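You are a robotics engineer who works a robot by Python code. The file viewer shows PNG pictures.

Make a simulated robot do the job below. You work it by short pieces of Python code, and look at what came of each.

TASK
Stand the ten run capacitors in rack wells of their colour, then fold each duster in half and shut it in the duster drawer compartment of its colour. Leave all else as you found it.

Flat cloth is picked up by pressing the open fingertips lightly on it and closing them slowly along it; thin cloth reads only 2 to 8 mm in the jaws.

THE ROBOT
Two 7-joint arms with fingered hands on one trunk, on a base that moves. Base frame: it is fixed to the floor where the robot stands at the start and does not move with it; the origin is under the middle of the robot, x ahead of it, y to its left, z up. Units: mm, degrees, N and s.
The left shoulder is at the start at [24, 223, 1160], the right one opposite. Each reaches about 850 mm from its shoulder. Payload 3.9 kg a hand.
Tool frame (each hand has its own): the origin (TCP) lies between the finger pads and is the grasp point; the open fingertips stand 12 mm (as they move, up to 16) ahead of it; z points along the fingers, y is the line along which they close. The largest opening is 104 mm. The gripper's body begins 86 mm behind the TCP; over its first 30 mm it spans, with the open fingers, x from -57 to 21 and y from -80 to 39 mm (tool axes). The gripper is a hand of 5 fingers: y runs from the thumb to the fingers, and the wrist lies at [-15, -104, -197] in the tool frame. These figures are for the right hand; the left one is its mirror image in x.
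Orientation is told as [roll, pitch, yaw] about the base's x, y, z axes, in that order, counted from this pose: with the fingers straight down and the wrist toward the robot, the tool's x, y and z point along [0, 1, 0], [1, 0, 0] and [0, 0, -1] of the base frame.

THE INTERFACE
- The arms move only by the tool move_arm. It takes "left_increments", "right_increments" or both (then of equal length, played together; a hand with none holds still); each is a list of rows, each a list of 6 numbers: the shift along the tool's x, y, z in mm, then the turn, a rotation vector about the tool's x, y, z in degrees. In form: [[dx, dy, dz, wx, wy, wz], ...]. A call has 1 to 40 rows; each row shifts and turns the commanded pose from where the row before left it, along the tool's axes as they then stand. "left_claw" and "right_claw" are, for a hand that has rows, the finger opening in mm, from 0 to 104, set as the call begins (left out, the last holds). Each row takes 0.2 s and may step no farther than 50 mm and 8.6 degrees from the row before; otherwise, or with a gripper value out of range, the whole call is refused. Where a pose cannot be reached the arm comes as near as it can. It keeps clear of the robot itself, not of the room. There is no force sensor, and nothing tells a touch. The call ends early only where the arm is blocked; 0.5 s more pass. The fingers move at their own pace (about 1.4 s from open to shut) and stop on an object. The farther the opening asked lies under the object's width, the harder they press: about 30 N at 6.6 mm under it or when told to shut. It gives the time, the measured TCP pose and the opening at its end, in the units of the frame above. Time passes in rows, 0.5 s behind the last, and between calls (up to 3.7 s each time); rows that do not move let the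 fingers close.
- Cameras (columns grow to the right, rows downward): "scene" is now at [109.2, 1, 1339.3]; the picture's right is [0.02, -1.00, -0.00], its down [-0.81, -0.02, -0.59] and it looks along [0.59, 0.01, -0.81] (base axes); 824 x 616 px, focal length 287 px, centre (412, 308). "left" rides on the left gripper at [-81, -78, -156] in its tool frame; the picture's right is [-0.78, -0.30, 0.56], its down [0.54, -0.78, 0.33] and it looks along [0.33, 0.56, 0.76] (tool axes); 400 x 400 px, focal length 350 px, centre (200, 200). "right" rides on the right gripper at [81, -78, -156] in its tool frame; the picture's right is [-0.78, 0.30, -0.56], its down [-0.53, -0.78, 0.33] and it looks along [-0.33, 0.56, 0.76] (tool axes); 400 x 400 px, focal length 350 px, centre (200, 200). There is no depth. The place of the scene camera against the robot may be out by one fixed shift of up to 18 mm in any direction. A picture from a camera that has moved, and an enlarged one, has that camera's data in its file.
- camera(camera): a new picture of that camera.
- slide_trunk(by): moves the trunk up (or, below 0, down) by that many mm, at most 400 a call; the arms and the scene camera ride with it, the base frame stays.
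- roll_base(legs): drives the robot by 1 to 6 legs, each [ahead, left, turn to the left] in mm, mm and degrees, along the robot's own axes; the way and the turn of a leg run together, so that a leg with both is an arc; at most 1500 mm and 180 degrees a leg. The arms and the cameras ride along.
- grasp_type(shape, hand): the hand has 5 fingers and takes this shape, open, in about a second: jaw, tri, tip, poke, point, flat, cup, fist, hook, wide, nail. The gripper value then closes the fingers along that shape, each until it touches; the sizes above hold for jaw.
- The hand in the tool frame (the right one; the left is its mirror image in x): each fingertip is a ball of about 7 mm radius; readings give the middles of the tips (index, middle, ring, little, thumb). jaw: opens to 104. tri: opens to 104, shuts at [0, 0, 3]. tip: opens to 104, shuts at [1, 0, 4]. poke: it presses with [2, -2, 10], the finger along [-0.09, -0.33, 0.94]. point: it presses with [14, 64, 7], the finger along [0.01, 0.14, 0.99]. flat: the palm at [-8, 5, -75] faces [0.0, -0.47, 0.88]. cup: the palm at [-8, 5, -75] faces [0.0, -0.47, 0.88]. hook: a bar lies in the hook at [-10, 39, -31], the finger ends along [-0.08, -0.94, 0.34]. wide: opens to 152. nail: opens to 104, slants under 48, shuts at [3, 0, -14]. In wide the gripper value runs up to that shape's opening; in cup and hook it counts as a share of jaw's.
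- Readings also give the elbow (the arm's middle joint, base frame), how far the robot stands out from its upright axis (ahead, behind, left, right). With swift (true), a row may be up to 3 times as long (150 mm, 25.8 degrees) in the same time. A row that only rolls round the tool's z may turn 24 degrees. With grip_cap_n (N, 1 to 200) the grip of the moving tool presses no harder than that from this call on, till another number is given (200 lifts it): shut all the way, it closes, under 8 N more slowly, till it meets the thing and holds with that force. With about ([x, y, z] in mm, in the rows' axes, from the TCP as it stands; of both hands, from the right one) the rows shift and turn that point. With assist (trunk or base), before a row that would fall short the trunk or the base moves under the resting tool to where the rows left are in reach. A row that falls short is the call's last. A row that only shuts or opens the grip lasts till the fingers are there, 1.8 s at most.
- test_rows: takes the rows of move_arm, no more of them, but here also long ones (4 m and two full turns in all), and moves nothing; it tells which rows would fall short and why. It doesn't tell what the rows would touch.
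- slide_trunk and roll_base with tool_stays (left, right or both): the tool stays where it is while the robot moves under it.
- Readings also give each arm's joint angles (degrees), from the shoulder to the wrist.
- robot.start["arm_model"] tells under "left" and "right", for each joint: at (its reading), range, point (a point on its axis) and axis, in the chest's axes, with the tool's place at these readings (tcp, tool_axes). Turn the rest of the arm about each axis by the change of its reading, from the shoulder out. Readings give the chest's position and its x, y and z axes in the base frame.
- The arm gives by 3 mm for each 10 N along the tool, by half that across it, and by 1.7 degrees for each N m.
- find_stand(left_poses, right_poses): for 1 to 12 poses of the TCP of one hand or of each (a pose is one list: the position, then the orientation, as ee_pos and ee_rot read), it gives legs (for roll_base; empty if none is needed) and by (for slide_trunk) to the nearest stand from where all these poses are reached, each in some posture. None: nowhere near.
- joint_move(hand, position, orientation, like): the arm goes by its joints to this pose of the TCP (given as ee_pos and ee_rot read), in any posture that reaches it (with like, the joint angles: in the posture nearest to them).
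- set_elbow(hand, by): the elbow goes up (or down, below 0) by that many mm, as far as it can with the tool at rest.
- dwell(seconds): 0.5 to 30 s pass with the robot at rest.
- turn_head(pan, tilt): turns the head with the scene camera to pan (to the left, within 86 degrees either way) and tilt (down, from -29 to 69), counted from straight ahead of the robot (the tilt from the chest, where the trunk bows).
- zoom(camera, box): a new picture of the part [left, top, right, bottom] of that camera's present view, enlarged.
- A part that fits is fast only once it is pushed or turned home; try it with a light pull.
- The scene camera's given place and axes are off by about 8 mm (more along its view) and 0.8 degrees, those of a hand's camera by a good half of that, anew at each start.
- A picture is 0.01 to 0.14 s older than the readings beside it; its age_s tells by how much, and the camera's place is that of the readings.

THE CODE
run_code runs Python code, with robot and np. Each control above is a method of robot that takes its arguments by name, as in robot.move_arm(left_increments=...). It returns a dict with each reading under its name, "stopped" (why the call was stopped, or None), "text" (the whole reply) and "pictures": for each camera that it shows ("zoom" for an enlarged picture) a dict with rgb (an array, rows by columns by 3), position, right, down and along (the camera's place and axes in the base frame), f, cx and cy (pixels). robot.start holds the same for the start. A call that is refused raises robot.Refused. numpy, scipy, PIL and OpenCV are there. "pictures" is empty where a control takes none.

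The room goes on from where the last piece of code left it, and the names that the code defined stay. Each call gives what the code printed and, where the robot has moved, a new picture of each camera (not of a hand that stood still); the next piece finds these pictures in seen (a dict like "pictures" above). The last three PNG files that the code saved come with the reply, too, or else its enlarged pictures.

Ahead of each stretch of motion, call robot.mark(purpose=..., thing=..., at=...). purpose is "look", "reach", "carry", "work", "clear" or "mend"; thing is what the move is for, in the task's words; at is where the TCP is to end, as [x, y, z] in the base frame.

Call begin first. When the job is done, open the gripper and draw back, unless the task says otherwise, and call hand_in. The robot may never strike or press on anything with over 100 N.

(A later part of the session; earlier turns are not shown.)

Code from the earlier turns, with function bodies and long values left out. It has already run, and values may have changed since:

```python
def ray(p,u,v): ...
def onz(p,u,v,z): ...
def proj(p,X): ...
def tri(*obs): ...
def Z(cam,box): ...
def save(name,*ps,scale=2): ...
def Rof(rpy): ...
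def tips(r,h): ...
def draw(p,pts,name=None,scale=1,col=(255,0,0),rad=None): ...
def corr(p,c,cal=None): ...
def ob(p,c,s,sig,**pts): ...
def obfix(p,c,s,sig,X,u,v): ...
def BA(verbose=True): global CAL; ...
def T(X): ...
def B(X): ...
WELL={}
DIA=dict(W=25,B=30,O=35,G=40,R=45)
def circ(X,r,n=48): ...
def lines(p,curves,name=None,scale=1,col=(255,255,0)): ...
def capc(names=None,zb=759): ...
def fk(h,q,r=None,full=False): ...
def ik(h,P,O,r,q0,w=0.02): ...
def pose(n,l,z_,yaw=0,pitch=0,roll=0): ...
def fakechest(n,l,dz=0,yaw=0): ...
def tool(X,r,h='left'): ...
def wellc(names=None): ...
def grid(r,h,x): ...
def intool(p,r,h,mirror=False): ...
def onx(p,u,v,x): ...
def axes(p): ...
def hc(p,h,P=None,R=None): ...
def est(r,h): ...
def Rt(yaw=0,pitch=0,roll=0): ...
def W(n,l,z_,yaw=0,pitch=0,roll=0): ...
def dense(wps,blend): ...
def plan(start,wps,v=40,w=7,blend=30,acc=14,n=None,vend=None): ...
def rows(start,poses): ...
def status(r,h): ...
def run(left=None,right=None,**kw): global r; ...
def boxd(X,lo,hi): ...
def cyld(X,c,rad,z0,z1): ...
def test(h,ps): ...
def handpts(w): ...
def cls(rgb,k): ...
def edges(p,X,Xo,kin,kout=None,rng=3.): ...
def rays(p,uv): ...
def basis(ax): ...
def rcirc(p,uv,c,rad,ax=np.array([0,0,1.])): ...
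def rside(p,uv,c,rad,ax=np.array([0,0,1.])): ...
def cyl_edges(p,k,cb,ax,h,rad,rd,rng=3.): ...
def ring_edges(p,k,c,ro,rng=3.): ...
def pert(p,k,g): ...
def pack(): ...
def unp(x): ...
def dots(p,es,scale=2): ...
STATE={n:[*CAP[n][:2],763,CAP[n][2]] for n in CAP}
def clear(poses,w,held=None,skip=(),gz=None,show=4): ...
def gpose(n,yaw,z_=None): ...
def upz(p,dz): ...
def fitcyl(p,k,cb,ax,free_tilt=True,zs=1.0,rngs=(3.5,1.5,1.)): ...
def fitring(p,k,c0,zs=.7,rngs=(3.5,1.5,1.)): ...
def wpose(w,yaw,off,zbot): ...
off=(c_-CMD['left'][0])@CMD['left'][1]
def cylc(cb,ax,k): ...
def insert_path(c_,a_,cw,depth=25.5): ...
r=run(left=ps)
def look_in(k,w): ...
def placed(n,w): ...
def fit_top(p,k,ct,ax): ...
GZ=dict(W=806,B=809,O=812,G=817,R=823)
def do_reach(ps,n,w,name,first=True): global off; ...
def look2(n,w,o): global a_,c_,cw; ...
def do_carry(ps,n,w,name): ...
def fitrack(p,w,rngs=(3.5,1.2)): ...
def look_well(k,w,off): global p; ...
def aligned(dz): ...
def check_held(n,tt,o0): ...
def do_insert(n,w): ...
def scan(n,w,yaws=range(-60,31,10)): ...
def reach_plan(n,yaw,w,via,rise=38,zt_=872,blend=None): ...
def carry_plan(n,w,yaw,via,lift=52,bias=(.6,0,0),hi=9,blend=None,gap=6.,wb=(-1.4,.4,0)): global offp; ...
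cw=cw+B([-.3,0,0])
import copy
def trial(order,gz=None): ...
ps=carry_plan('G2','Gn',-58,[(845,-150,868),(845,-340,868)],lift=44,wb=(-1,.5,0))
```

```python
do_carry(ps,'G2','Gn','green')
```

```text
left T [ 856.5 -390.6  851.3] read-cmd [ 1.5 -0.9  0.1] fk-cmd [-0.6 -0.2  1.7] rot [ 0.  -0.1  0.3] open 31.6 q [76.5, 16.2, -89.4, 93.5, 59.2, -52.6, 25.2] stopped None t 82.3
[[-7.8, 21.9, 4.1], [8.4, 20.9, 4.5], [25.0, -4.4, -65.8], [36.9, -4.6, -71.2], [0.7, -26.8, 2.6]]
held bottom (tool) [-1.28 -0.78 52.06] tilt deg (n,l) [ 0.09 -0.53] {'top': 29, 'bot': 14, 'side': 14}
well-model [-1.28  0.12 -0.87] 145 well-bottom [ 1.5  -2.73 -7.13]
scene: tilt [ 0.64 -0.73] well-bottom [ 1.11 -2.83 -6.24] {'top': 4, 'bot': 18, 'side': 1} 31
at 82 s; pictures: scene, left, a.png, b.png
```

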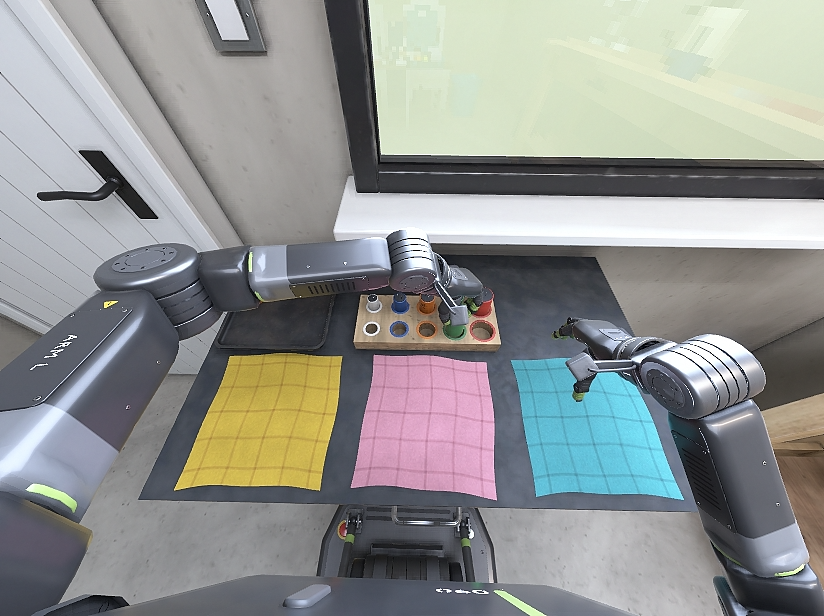

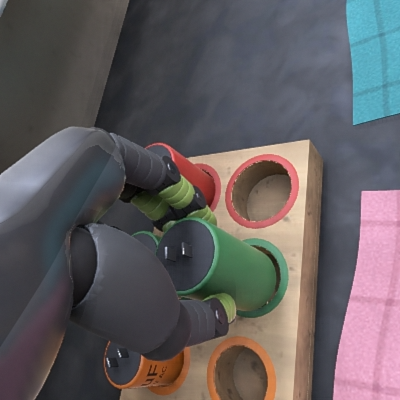

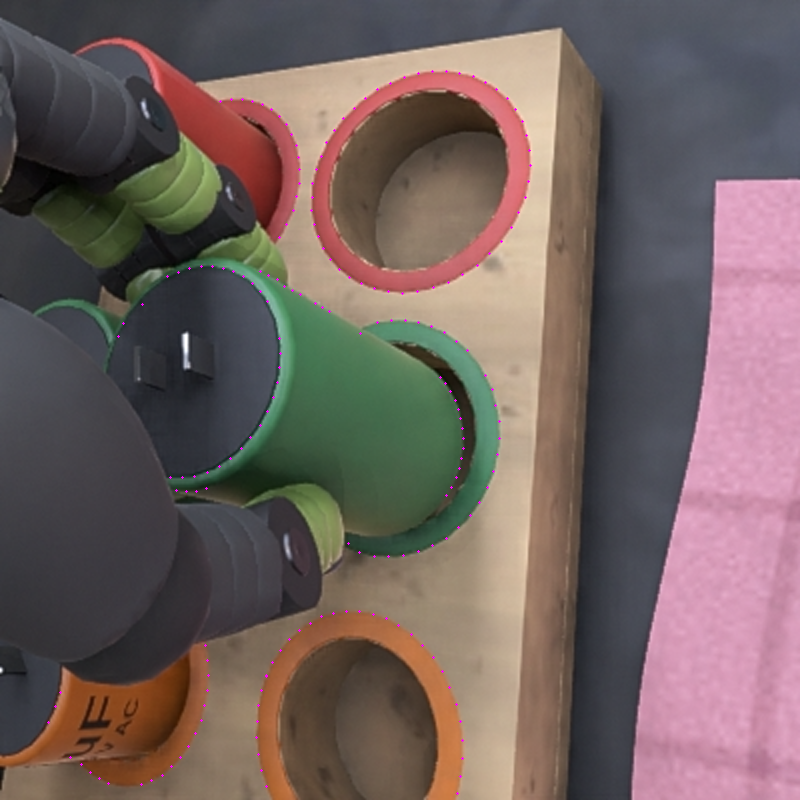

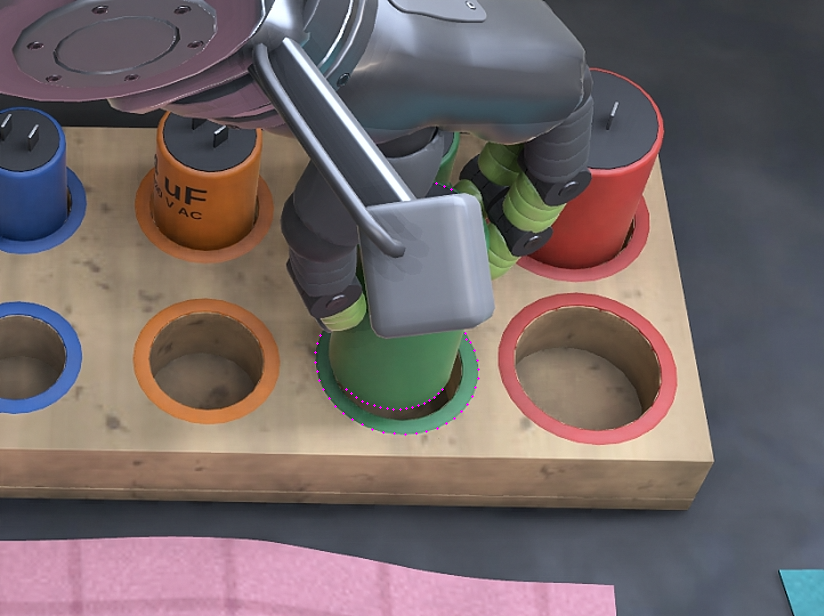

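```python
cw=cw+B([-.15,0,0])
ok=do_insert('G2','Gn')
ps=reach_plan('R2',-35,61,[(860,-110,876,.3),(975,-5,874,.95)],rise=48,zt_=874,blend=[18,60,40,22]);test('left',ps)
```

```text
[('G1', (11.1, 7, 64)), ('R1', (15.4, 7, 15)), ('rack', (16.8, 7, 9)), ('O1', (34.7, 7, 67))]
left T [ 856.4 -392.7  835.1] read-cmd [ 0.  -0.2  0. ] fk-cmd [-0.9 -0.1  1.3] rot [ 0.  -0.1  0.1] open 31.6 q [74.8, 15.5, -90.0, 91.8, 57.8, -51.2, 24.7] stopped None t 83.7
top moved in hand [0.53 0.28 0.11] 29 dz 0.0 ok True
left T [ 856.8 -393.5  820.7] read-cmd [ 0.4 -1.1  0.4] fk-cmd [-0.8 -0.5  1.7] rot [-0.1 -0.1  0.1] open 31.6 q [73.3, 15.2, -90.5, 90.6, 56.6, -49.9, 24.3] stopped None t 84.7
top moved in hand [0.44 0.37 0.28] 28 dz 0.4 ok True
17 rows [('R2', (5.4, 16, 7)), ('G2', (7.6, 0, 65)), ('R1', (9.9, 0, 16)), ('G1', (11.1, 0, 64)), ('rack', (16.8, 0, 9)), ('B2', (24.0, 16, 31))]
every row is in reach
left fingertips at the last pose, as now bent (base frame): [[990.0, 281.0, 819.0], [994.0, 297.0, 819.0], [976.0, 320.0, 889.0], [979.0, 332.0, 894.0], [947.0, 305.0, 820.0]]
at 85 s; pictures: scene, left, c.png
```

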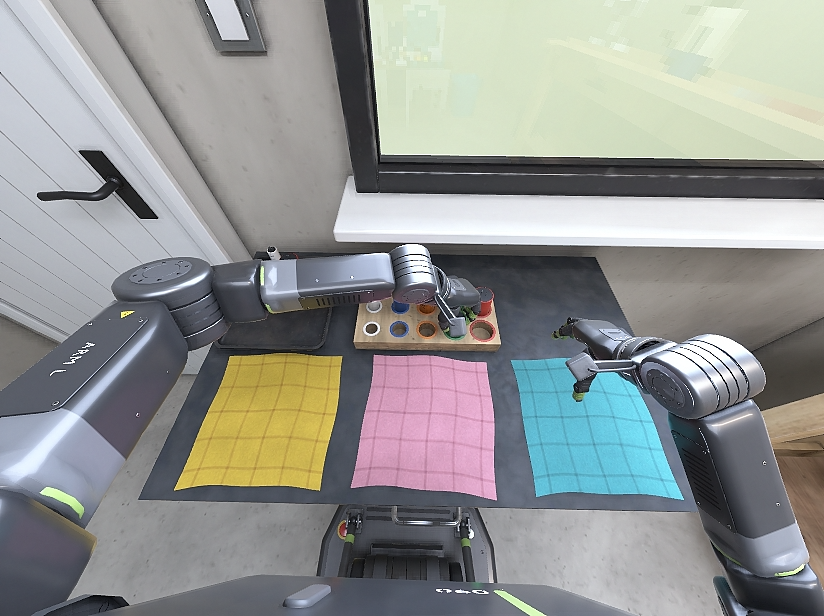

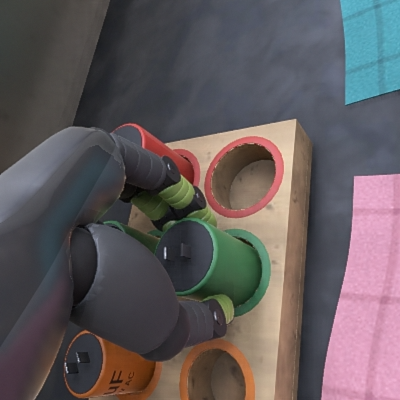

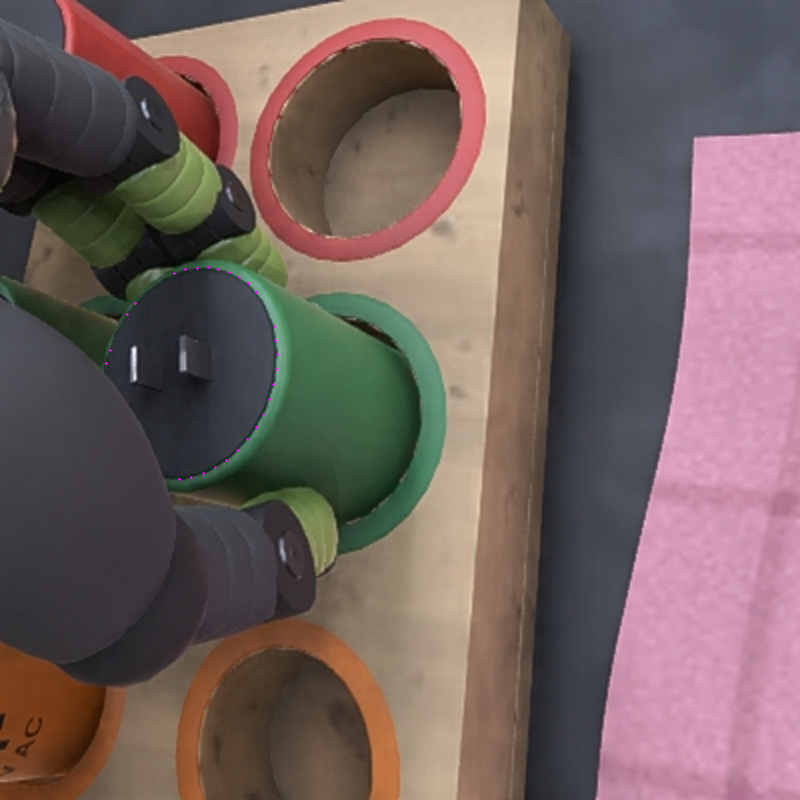

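```python
do_reach(ps,'R2',62,'red')
off[1]=-.4
ps=carry_plan('R2','Rn',-53,[(950,-20,875,.1),(860,-110,895,.4),(850,-340,922,.9),(856,-454,922,1)],lift=40,wb=(-1.4,.5,0),hi=12,blend=[25,40,60,40,30,10],bias=(.4,0,0));test('left',ps)
```

```text
left T [1015.4   10.5  824. ] read-cmd [ 0.6 -0.8  1. ] fk-cmd [ 0.  -1.1  3. ] rot [-0.2 -0.2 -0.1] open 62.7 q [73.5, 46.2, -81.6, 62.9, 96.8, -44.3, -26.7] stopped None t 90.5
bottom in tool [-1.67  0.19 58.54] {'top': 33, 'bot': 24, 'side': 45} [[-9.1, 37.8, 3.6], [8.8, 37.5, 4.9], [25.4, -6.6, -54.5], [36.1, -9.0, -61.4], [-0.1, -38.7, 2.6]]
20 rows [('rack', (3.9, 19, 132)), ('G2', (11.9, 15, 146)), ('R1', (14.0, 19, 19)), ('B2', (25.8, 0, 29)), ('sill', (29.0, 7, 55)), ('W1', (31.6, 9, 134))]
every row is in reach
left fingertips at the last pose, as now bent (base frame): [[976.0, -225.0, 854.0], [987.0, -211.0, 853.0], [960.0, -171.0, 913.0], [965.0, -161.0, 920.0], [920.0, -172.0, 855.0]]
at 91 s; pictures: scene, left, a.png, b.png
```

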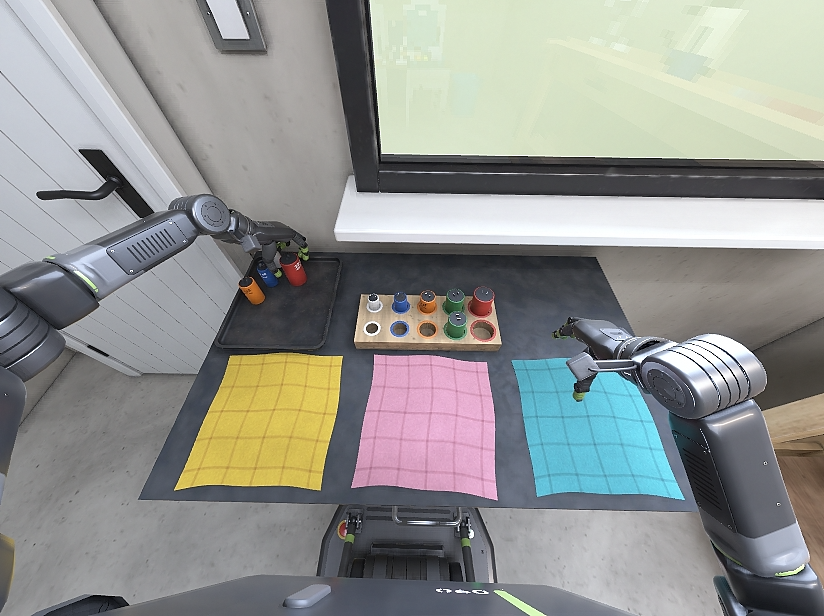

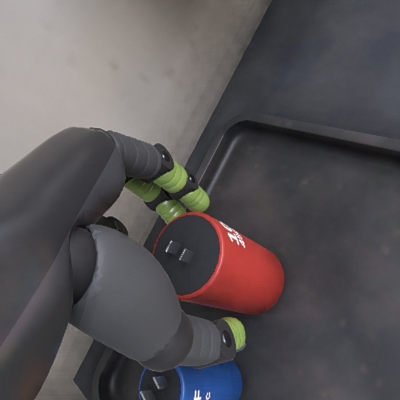

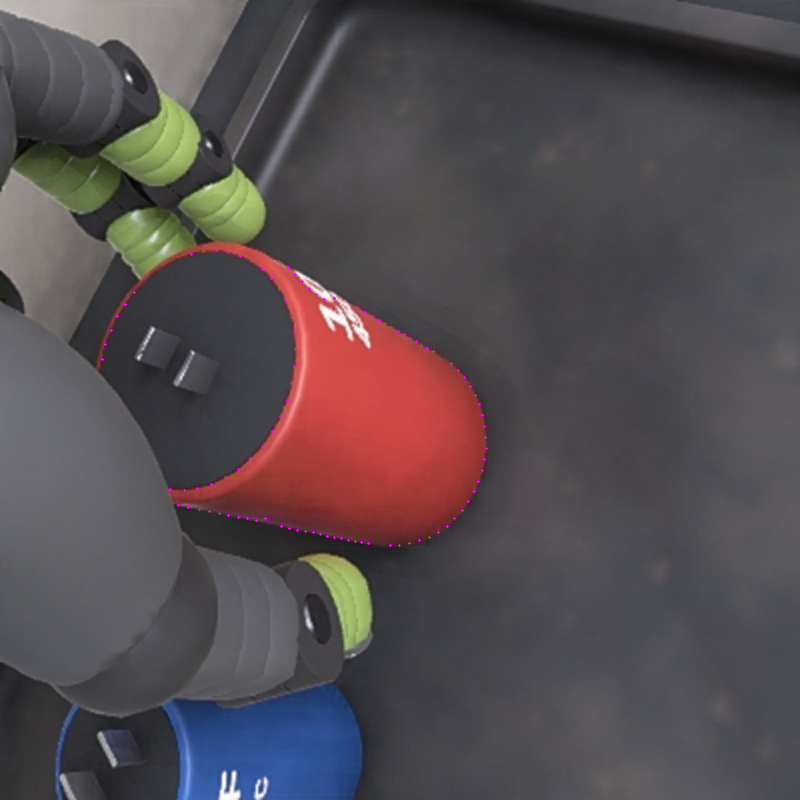

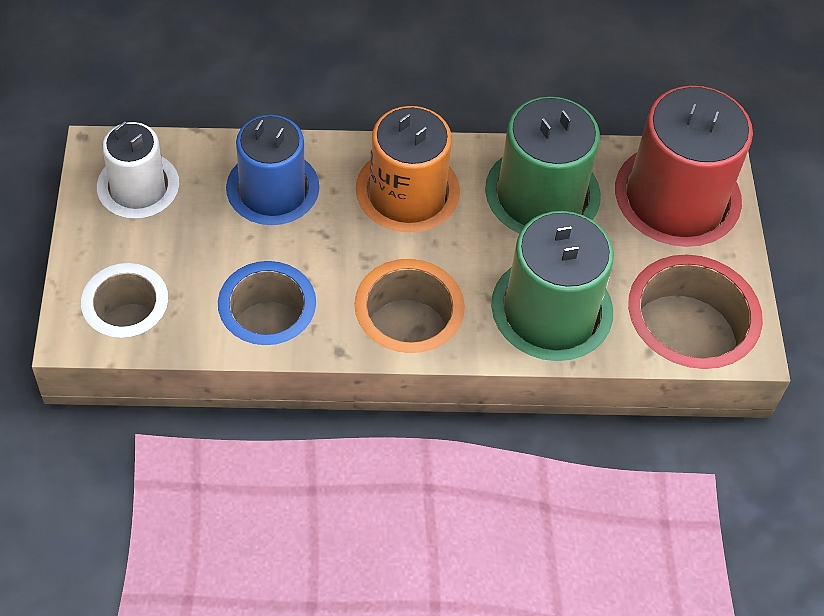

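```python
do_carry(ps,'R2','Rn','red')
```

```text
left T [ 858.4 -454.4  857.8] read-cmd [ 1.3 -0.6  0.4] fk-cmd [-0.8 -0.6  1.3] rot [0.  0.  0.1] open 37.2 q [78.1, 5.0, -90.6, 85.2, 55.7, -54.7, 34.5] stopped None t 96.6
[[-8.6, 25.1, 3.6], [8.2, 23.8, 4.1], [24.8, -4.9, -65.5], [36.7, -4.6, -71.1], [0.7, -28.2, 2.6]]
held bottom (tool) [-0.69 -0.03 58.45] tilt deg (n,l) [-0.22 -0.1 ] {'top': 27, 'bot': 23, 'side': 18}
well-model [-1.39  0.23 -0.34] 43 well-bottom [-0.68 -0.33 -6.43]
scene: tilt [-0.03 -0.07] well-bottom [-0.93 -0.33 -6.1 ] {'top': 20, 'bot': 22, 'side': 18} 32
at 97 s; pictures: scene, left, a.png, b.png
```

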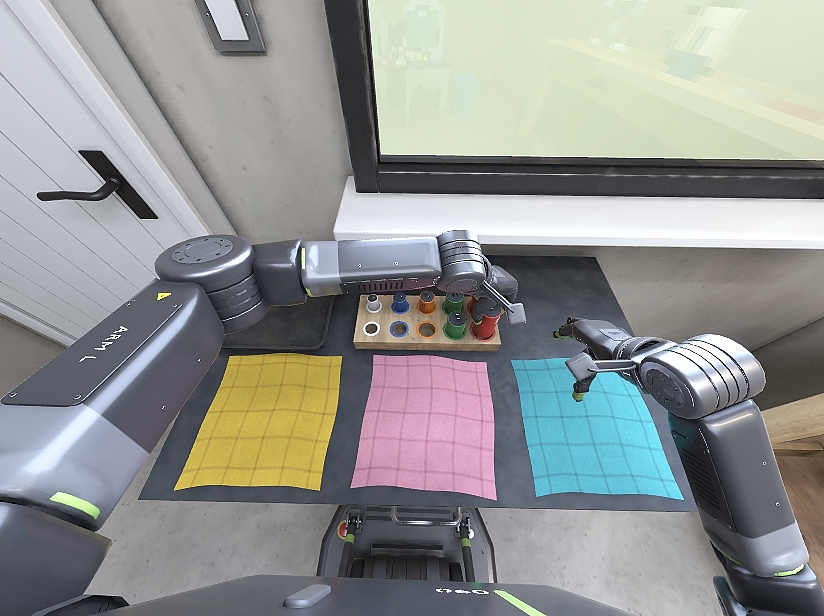

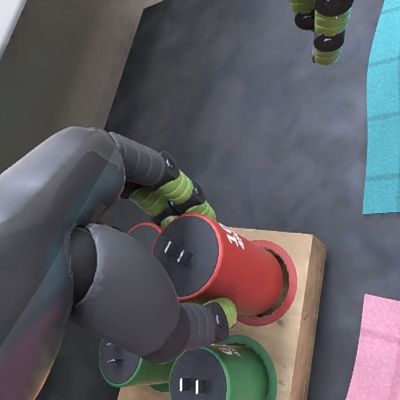

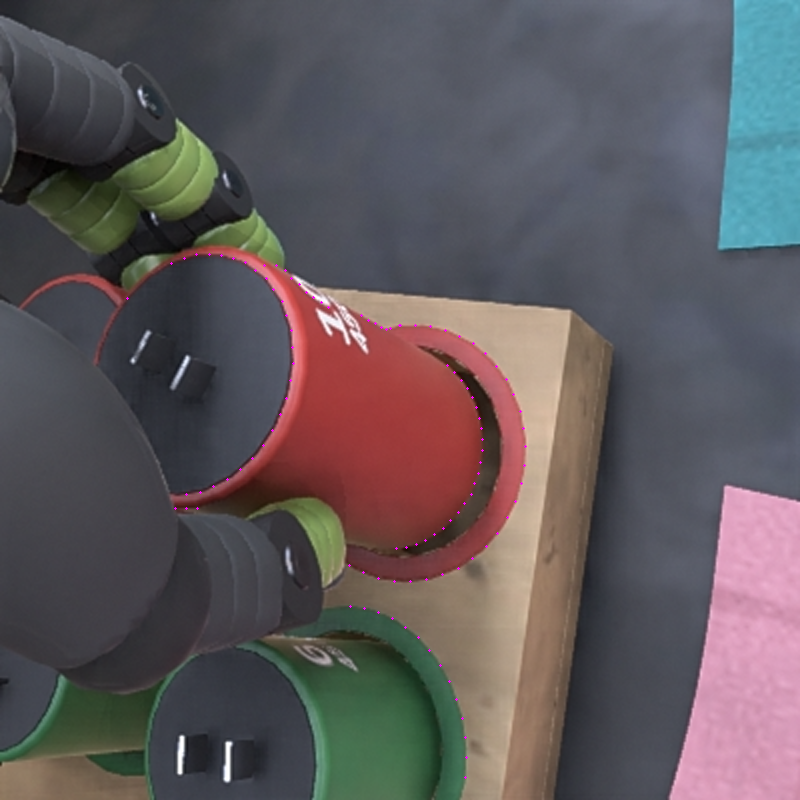

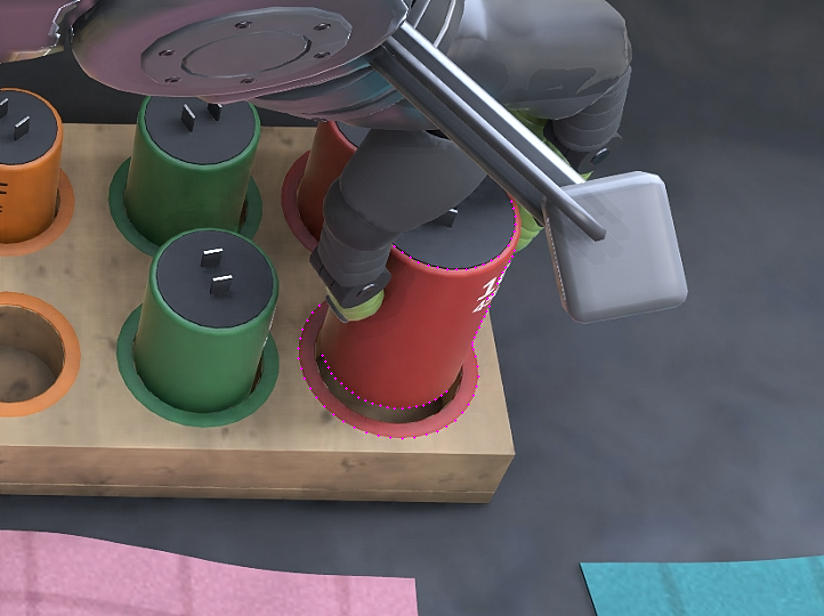

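```python
ok=do_insert('R2','Rn')
scan('B2',58,range(-70,-19,10))
ps=reach_plan('B2',-50,58,[(862,-110,878,.5),(960,30,866,.95)],rise=50,zt_=860,blend=[16,60,40,22]);test('left',ps)
```

```text
[('R1', (8.2, 6, 17)), ('G2', (10.4, 7, 29)), ('rack', (23.7, 7, 9)), ('G1', (32.8, 7, 67))]
left T [ 857.8 -454.1  842.3] read-cmd [ 1.5 -0.   0.3] fk-cmd [0.2 0.7 1. ] rot [0.  0.  0.1] open 36.1 q [77.2, 4.8, -92.3, 84.1, 54.7, -52.8, 35.0] stopped None t 98.1
top moved in hand [ 0.26  0.13 -0.35] 31 dz 0.3 ok True
left T [ 856.7 -454.1  827.8] read-cmd [ 0.3 -0.   0.6] fk-cmd [-0.5  0.1  1.4] rot [-0.1  0.1  0.1] open 36.1 q [75.7, 4.5, -92.9, 83.0, 53.5, -51.6, 34.8] stopped None t 98.9
top moved in hand [ 0.18  0.08 -0.29] 32 dz 0.6 ok True
-70 [('O2', (15.5, 1, 29)), ('W2', (20.3, 1, 66)), ('wall', (83.3, 1, 55))]
-60 [('O2', (8.5, 1, 29)), ('W2', (20.2, 1, 64)), ('wall', (80.7, 1, 55))]
-50 [('O2', (1.7, 1, 29)), ('W2', (18.7, 1, 17)), ('wall', (79.5, 1, 55))]
-40 [('O2', (-4.4, 1, 29)), ('W2', (12.0, 1, 17)), ('wall', (79.8, 0, 55))]
-30 [('O2', (-8.9, 1, 29)), ('W2', (6.4, 1, 17)), ('wall', (81.6, 1, 55))]
-20 [('O2', (-10.4, 1, 29)), ('W2', (2.6, 1, 17)), ('wall', (84.8, 1, 55))]
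20 rows [('O2', (1.7, 19, 29)), ('R2', (4.1, 0, 7)), ('R1', (8.3, 0, 17)), ('G2', (8.7, 0, 29)), ('B2', (10.9, 19, 65)), ('W2', (18.7, 19, 17))]
every row is in reach
left fingertips at the last pose, as now bent (base frame): [[956.0, 333.0, 806.0], [965.0, 349.0, 806.0], [950.0, 378.0, 876.0], [957.0, 388.0, 881.0], [917.0, 370.0, 806.0]]
at 99 s; pictures: scene, left, c.png
```

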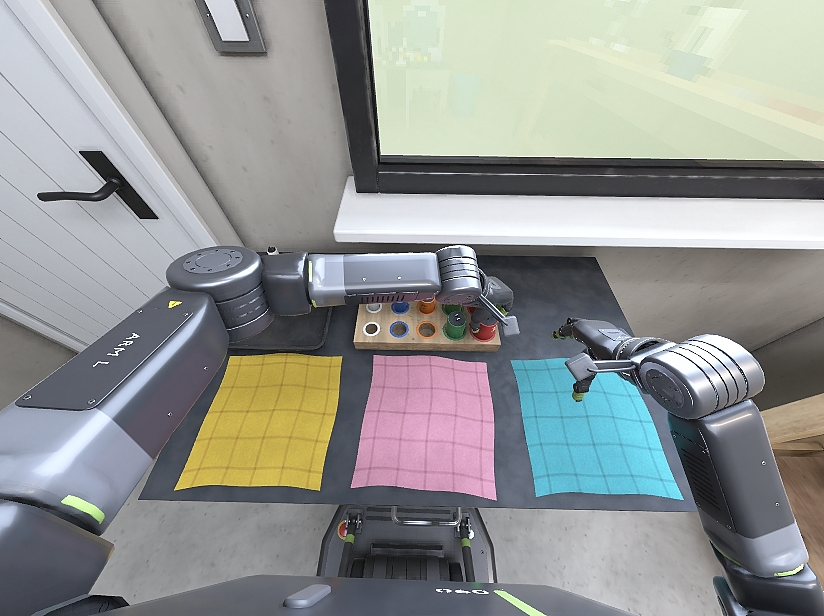

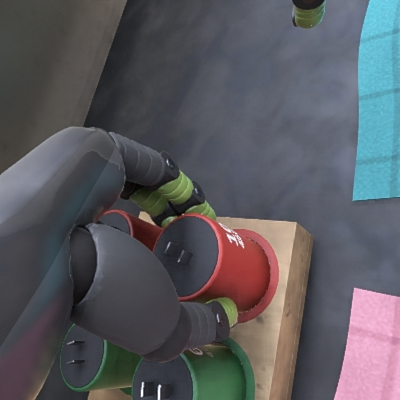

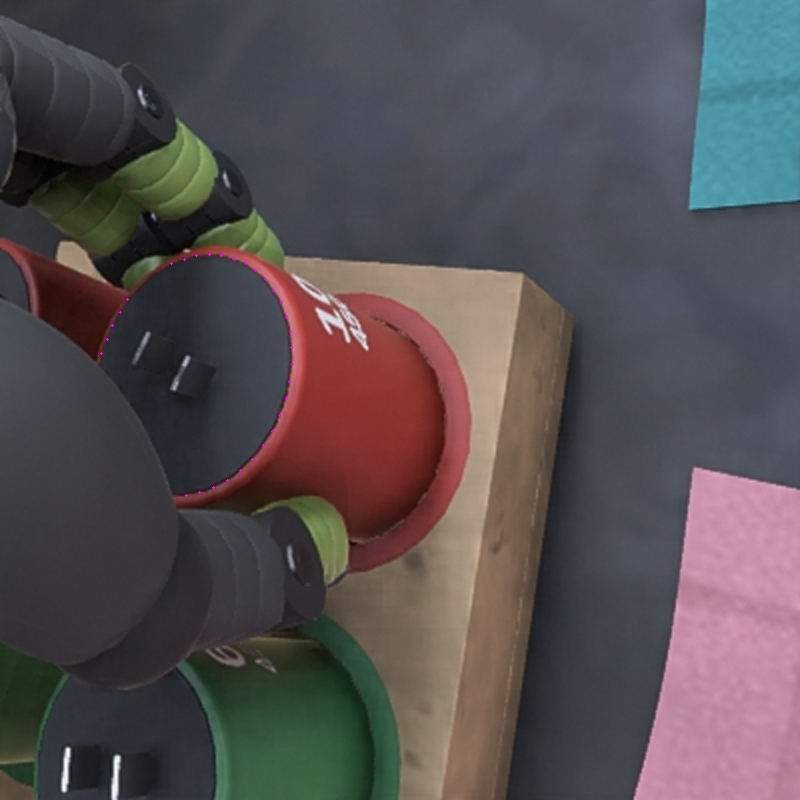

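```python
for n in ('B2','O2'):
    print(n)
    for y in (-80,-70,-62,20,30,40,50):
        g=gpose(n,y);q,e,=ik('left',g[0],g[1],r,r['left_joint angles'])
        print(y,clear([upz(g,55),upz(g,25),g],56,skip=[n],show=2),q.round(0),round(e,1))
```

```text
B2
-80 [('W2', (20.1, 1, 67)), ('O2', (22.2, 1, 29))] [  75.   26.  -52.    7.   95.  -84. -106.] 13.1
-70 [('O2', (15.4, 1, 29)), ('W2', (20.3, 1, 66))] [ 75.  27. -52.   8.  96. -80. -98.] 2.6
-62 [('O2', (9.9, 1, 29)), ('W2', (20.1, 1, 66))] [ 68.  35. -52.  28.  98. -74. -82.] 0.1
20 [('W2', (7.0, 1, 7)), ('O2', (10.3, 1, 29))] [ 73.  51. -86.  77.  47. -53.  61.] 0.0
30 [('W2', (9.6, 1, 7)), ('O2', (15.3, 1, 35))] [ 72.  49. -86.  76.  43. -60.  72.] 0.0
40 [('O2', (13.2, 1, 39)), ('W2', (14.0, 1, 7))] [ 73.  46. -86.  75.  42. -67.  82.] 0.0
50 [('O2', (10.6, 1, 39)), ('W2', (19.5, 1, 7))] [ 73.  43. -86.  72.  41. -73.  90.] 0.0
O2
-80 [('B2', (13.3, 1, 64)), ('W2', (66.1, 1, 66))] [ 65.  41. -53.  35. 101. -85. -95.] 0.1
-70 [('B2', (9.9, 1, 17)), ('W2', (66.0, 1, 66))] [ 61.  46. -53.  46. 103. -77. -82.] 0.0
-62 [('B2', (4.4, 1, 17)), ('W2', (67.2, 1, 66))] [ 59.  50. -54.  53. 103. -71. -73.] 0.0
20 [('B2', (4.1, 1, 7)), ('W2', (64.4, 1, 7))] [ 71.  61. -87.  90.  44. -54.  66.] 0.0
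30 [('B2', (9.9, 1, 7)), ('W2', (67.4, 1, 7))] [ 71.  59. -86.  90.  41. -61.  77.] 0.0
40 [('B2', (16.2, 1, 7)), ('W2', (71.7, 1, 7))] [ 71.  56. -86.  89.  40. -69.  86.] 0.0
50 [('B2', (22.5, 1, 7)), ('W2', (76.8, 1, 7))] [ 71.  53. -86.  87.  40. -76.  94.] 0.0
at 99 s; pictures: none, as the robot has not moved
```

```python
ps=reach_plan('O2',-73,58,[(862,-110,878,.4)],rise=50,zt_=860,blend=[16,70,22]);test('left',ps)
do_reach(ps,'O2',58,'orange')
off[1]=-.4
ps=carry_plan('O2','On',-45,[(850,-140,864),(846,-290,864)],lift=40,wb=(-1.2,.2,0),bias=(.8,0,0))
```

```text
19 rows [('R2', (4.1, 0, 7)), ('R1', (8.3, 0, 17)), ('G2', (8.7, 0, 29)), ('O2', (9.3, 18, 7)), ('B2', (12.1, 18, 17)), ('rack', (23.7, 0, 9))]
every row is in reach
left fingertips at the last pose, as now bent (base frame): [[889.0, 333.0, 808.0], [904.0, 343.0, 808.0], [901.0, 376.0, 878.0], [911.0, 383.0, 883.0], [868.0, 382.0, 809.0]]
left T [947.6  96.1 811.3] read-cmd [ 0.5 -0.9 -0.7] fk-cmd [-0.9  0.4  1.5] rot [0.  0.1 0.2] open 59.0 q [71.7, 48.2, -78.1, 44.3, 121.0, -72.4, -87.8] stopped None t 104.5
bottom in tool [-0.1   2.48 47.36] {'top': 32, 'bot': 24, 'side': 46} [[-8.6, 36.0, 4.6], [9.5, 36.4, 4.5], [25.0, -6.3, -55.4], [35.9, -8.1, -62.2], [-0.3, -37.2, 3.2]]
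17 rows [('rack', (3.9, 16, 132)), ('B2', (11.8, 0, 17)), ('G2', (12.3, 16, 9)), ('O1', (19.2, 16, 19)), ('G1', (31.4, 16, 17)), ('B1', (37.2, 12, 118))]
at 104 s; pictures: scene, left, a.png, b.png
```

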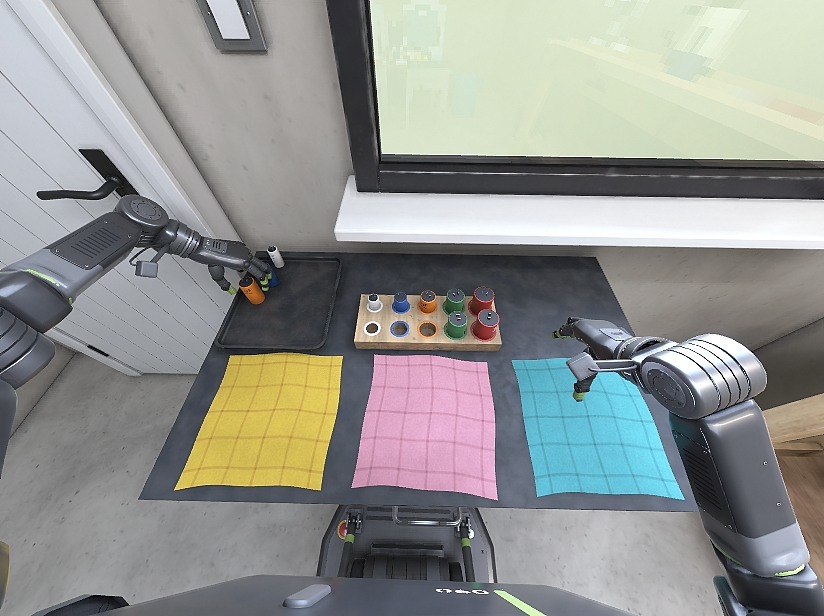

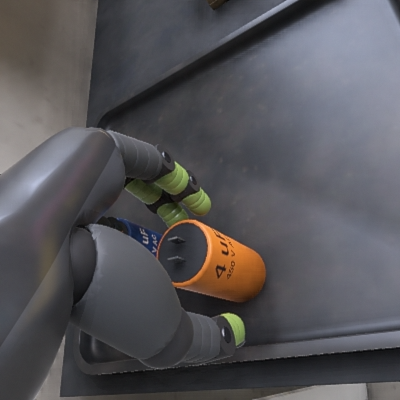

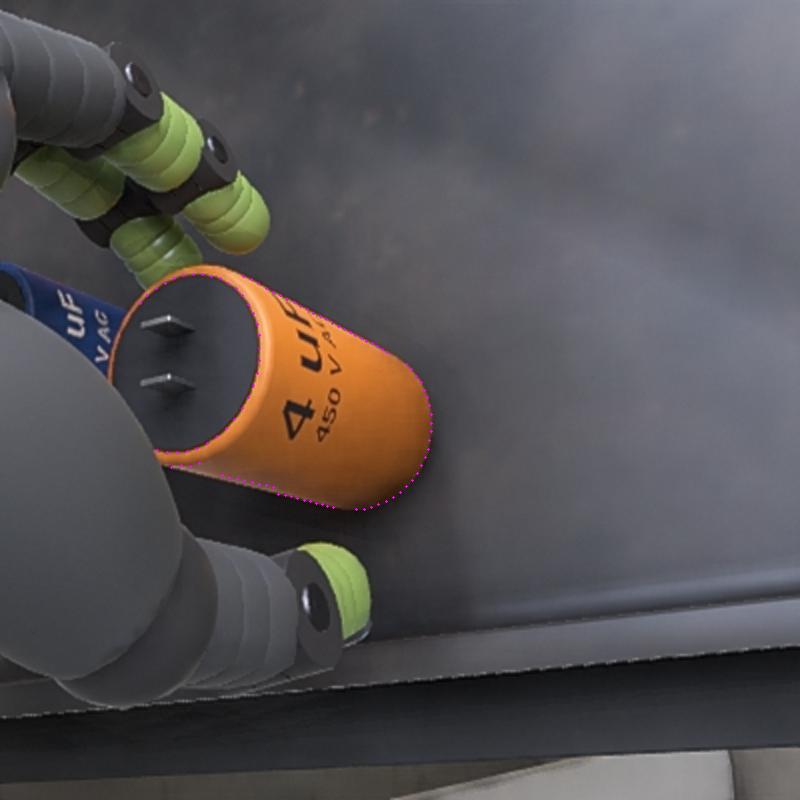

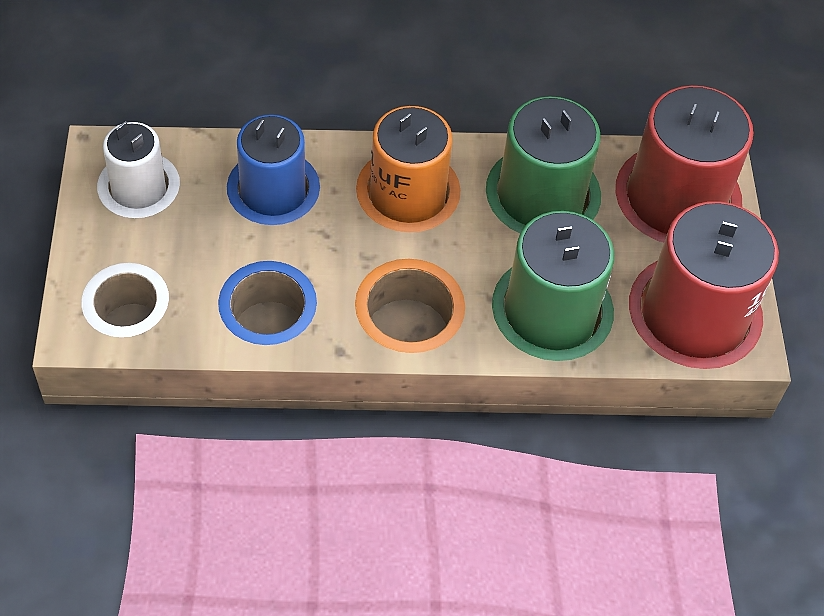

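```python
do_carry(ps,'O2','On','orange')
```

```text
left T [ 855.6 -332.5  847.9] read-cmd [ 1.5 -1.5  1.6] fk-cmd [ 0.6 -0.8  2. ] rot [0.  0.  0.1] open 28.3 q [75.9, 24.8, -90.7, 102.8, 49.5, -56.1, 41.9] stopped None t 109.3
[[-8.4, 18.8, 4.3], [8.2, 18.4, 3.9], [25.3, -4.3, -65.9], [37.1, -5.9, -70.0], [-0.4, -24.0, 3.7]]
held bottom (tool) [-0.45 -0.84 46.93] tilt deg (n,l) [-1.   -0.98] {'top': 31, 'bot': 12, 'side': 23}
well-model [-1.07  0.43 -0.89] 156 well-bottom [ 1.26  0.74 -7.32]
scene: tilt [-0.42 -0.69] well-bottom [ 0.74  0.84 -6.44] {'top': 11, 'bot': 16, 'side': 0} 26
at 109 s; pictures: scene, left, a.png, b.png
```

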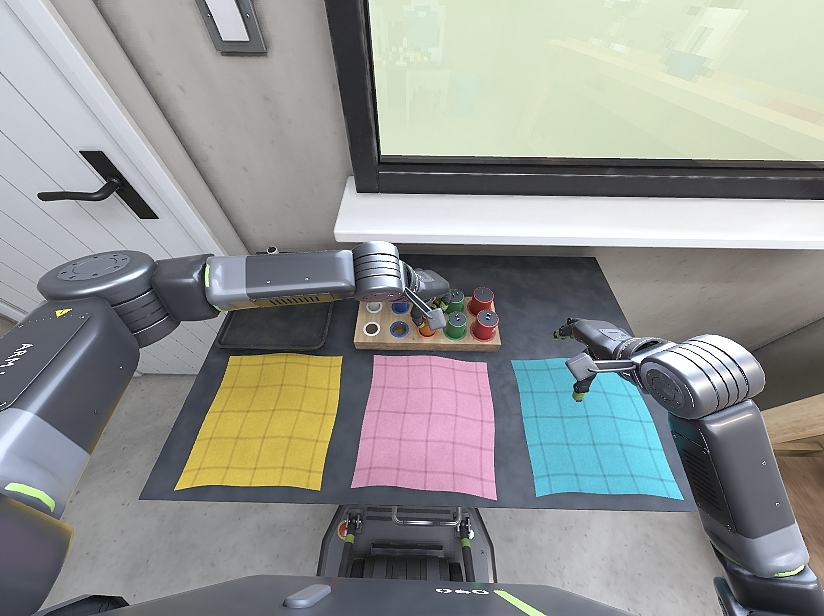

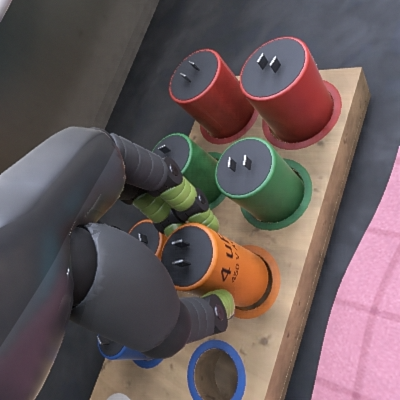

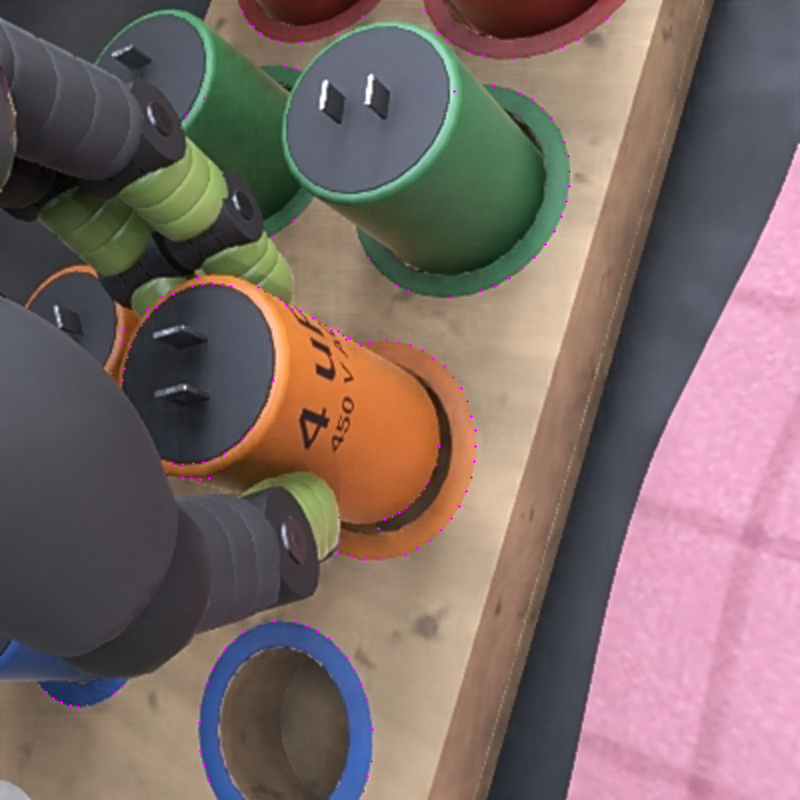

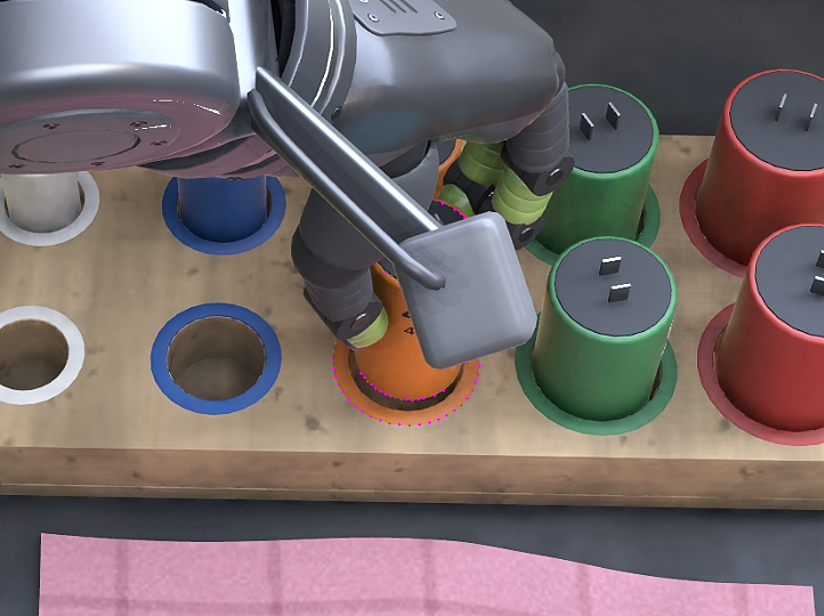

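```python
cw=cw+B([-.25,0,0])
ok=do_insert('O2','On')
ps=reach_plan('B2',-55,48,[(864,-110,868,.5)],rise=50,zt_=856,blend=[16,70,22]);test('left',ps)
```

```text
[('O1', (7.1, 7, 16)), ('G2', (9.1, 7, 6)), ('rack', (11.4, 7, 19)), ('G1', (21.7, 7, 15))]
left T [ 857.  -330.5  829.6] read-cmd [ 1.1 -1.1 -0.3] fk-cmd [ 0.6 -0.7  2. ] rot [-0.1 -0.1  0.1] open 27.4 q [74.0, 25.1, -90.9, 100.9, 49.6, -53.5, 40.5] stopped None t 110.8
top moved in hand [ 1.22  0.15 -1.19] 30 dz -0.3 ok True
left T [ 856.9 -331.4  816. ] read-cmd [ 1.  -2.   0.9] fk-cmd [ 0.7 -0.9  2.6] rot [-0.1 -0.   0.1] open 27.4 q [72.4, 24.8, -91.3, 99.7, 48.1, -52.3, 40.4] stopped None t 111.8
top moved in hand [ 1.19  0.13 -1.12] 32 dz 0.9 ok True
16 rows [('O2', (5.6, 0, 7)), ('O1', (6.3, 0, 16)), ('G2', (7.5, 1, 7)), ('B2', (8.0, 15, 7)), ('rack', (11.4, 0, 19)), ('G1', (18.2, 0, 15))]
every row is in reach
left fingertips at the last pose, as now bent (base frame): [[950.0, 335.0, 805.0], [960.0, 350.0, 805.0], [953.0, 376.0, 875.0], [959.0, 387.0, 879.0], [921.0, 369.0, 806.0]]
at 112 s; pictures: scene, left, c.png
```

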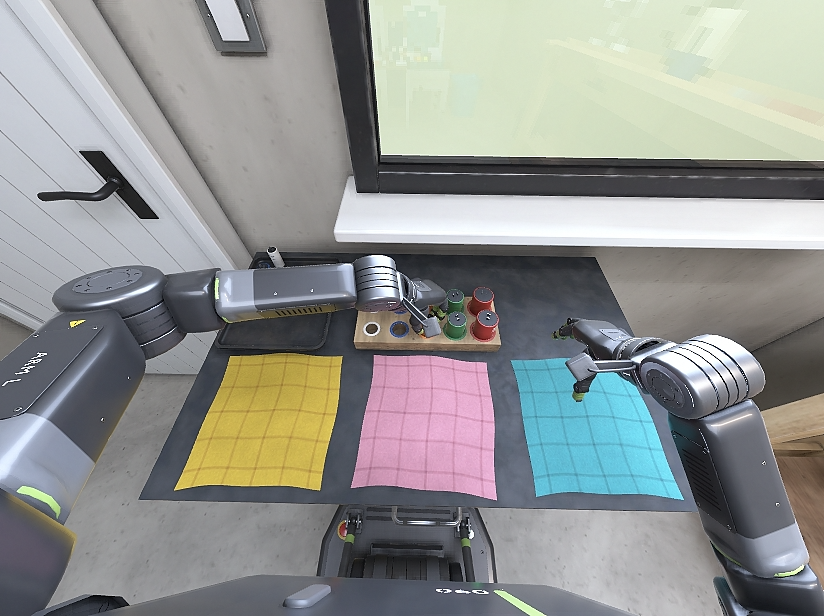

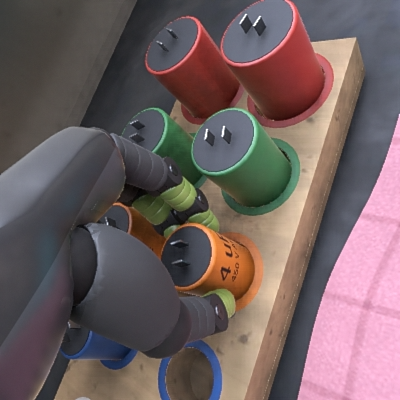

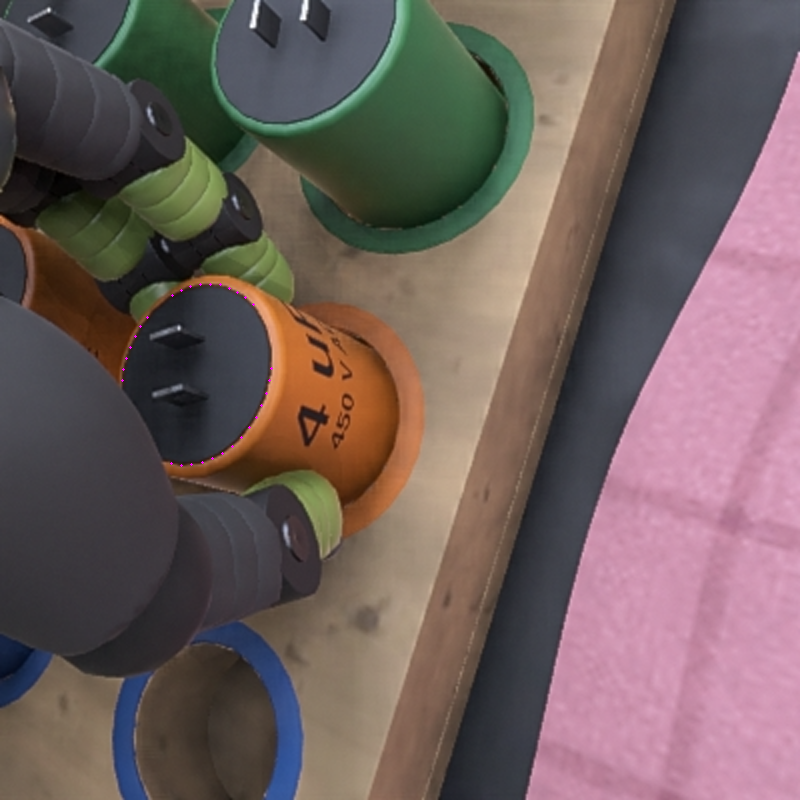

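```python
do_reach(ps,'B2',48,'blue')
off[1]=-.4
ps=carry_plan('B2','Bn',-45,[(860,-120,862),(848,-235,860)],lift=40,wb=(-1.0,.3,0),bias=(.4,0,0))
```

```text
left T [1002.4   76.5  809.3] read-cmd [ 1.2 -0.5  0.3] fk-cmd [ 0.4 -0.6  2.6] rot [ 0.1 -0.1  0.3] open 47.9 q [71.5, 42.2, -74.8, 39.6, 115.1, -61.9, -71.1] stopped None t 117.4
bottom in tool [-2.29  1.4  43.98] {'top': 40, 'bot': 24, 'side': 47} [[-7.7, 30.8, 3.9], [8.7, 30.2, 3.4], [24.8, -7.4, -55.0], [36.2, -7.4, -62.1], [-0.5, -32.2, 3.3]]
15 rows [('rack', (3.9, 14, 132)), ('O2', (18.8, 14, 9)), ('W2', (19.4, 0, 64)), ('B1', (20.6, 14, 19)), ('sill', (33.9, 8, 55)), ('W1', (33.9, 10, 19))]
at 117 s; pictures: scene, left, a.png, b.png
```

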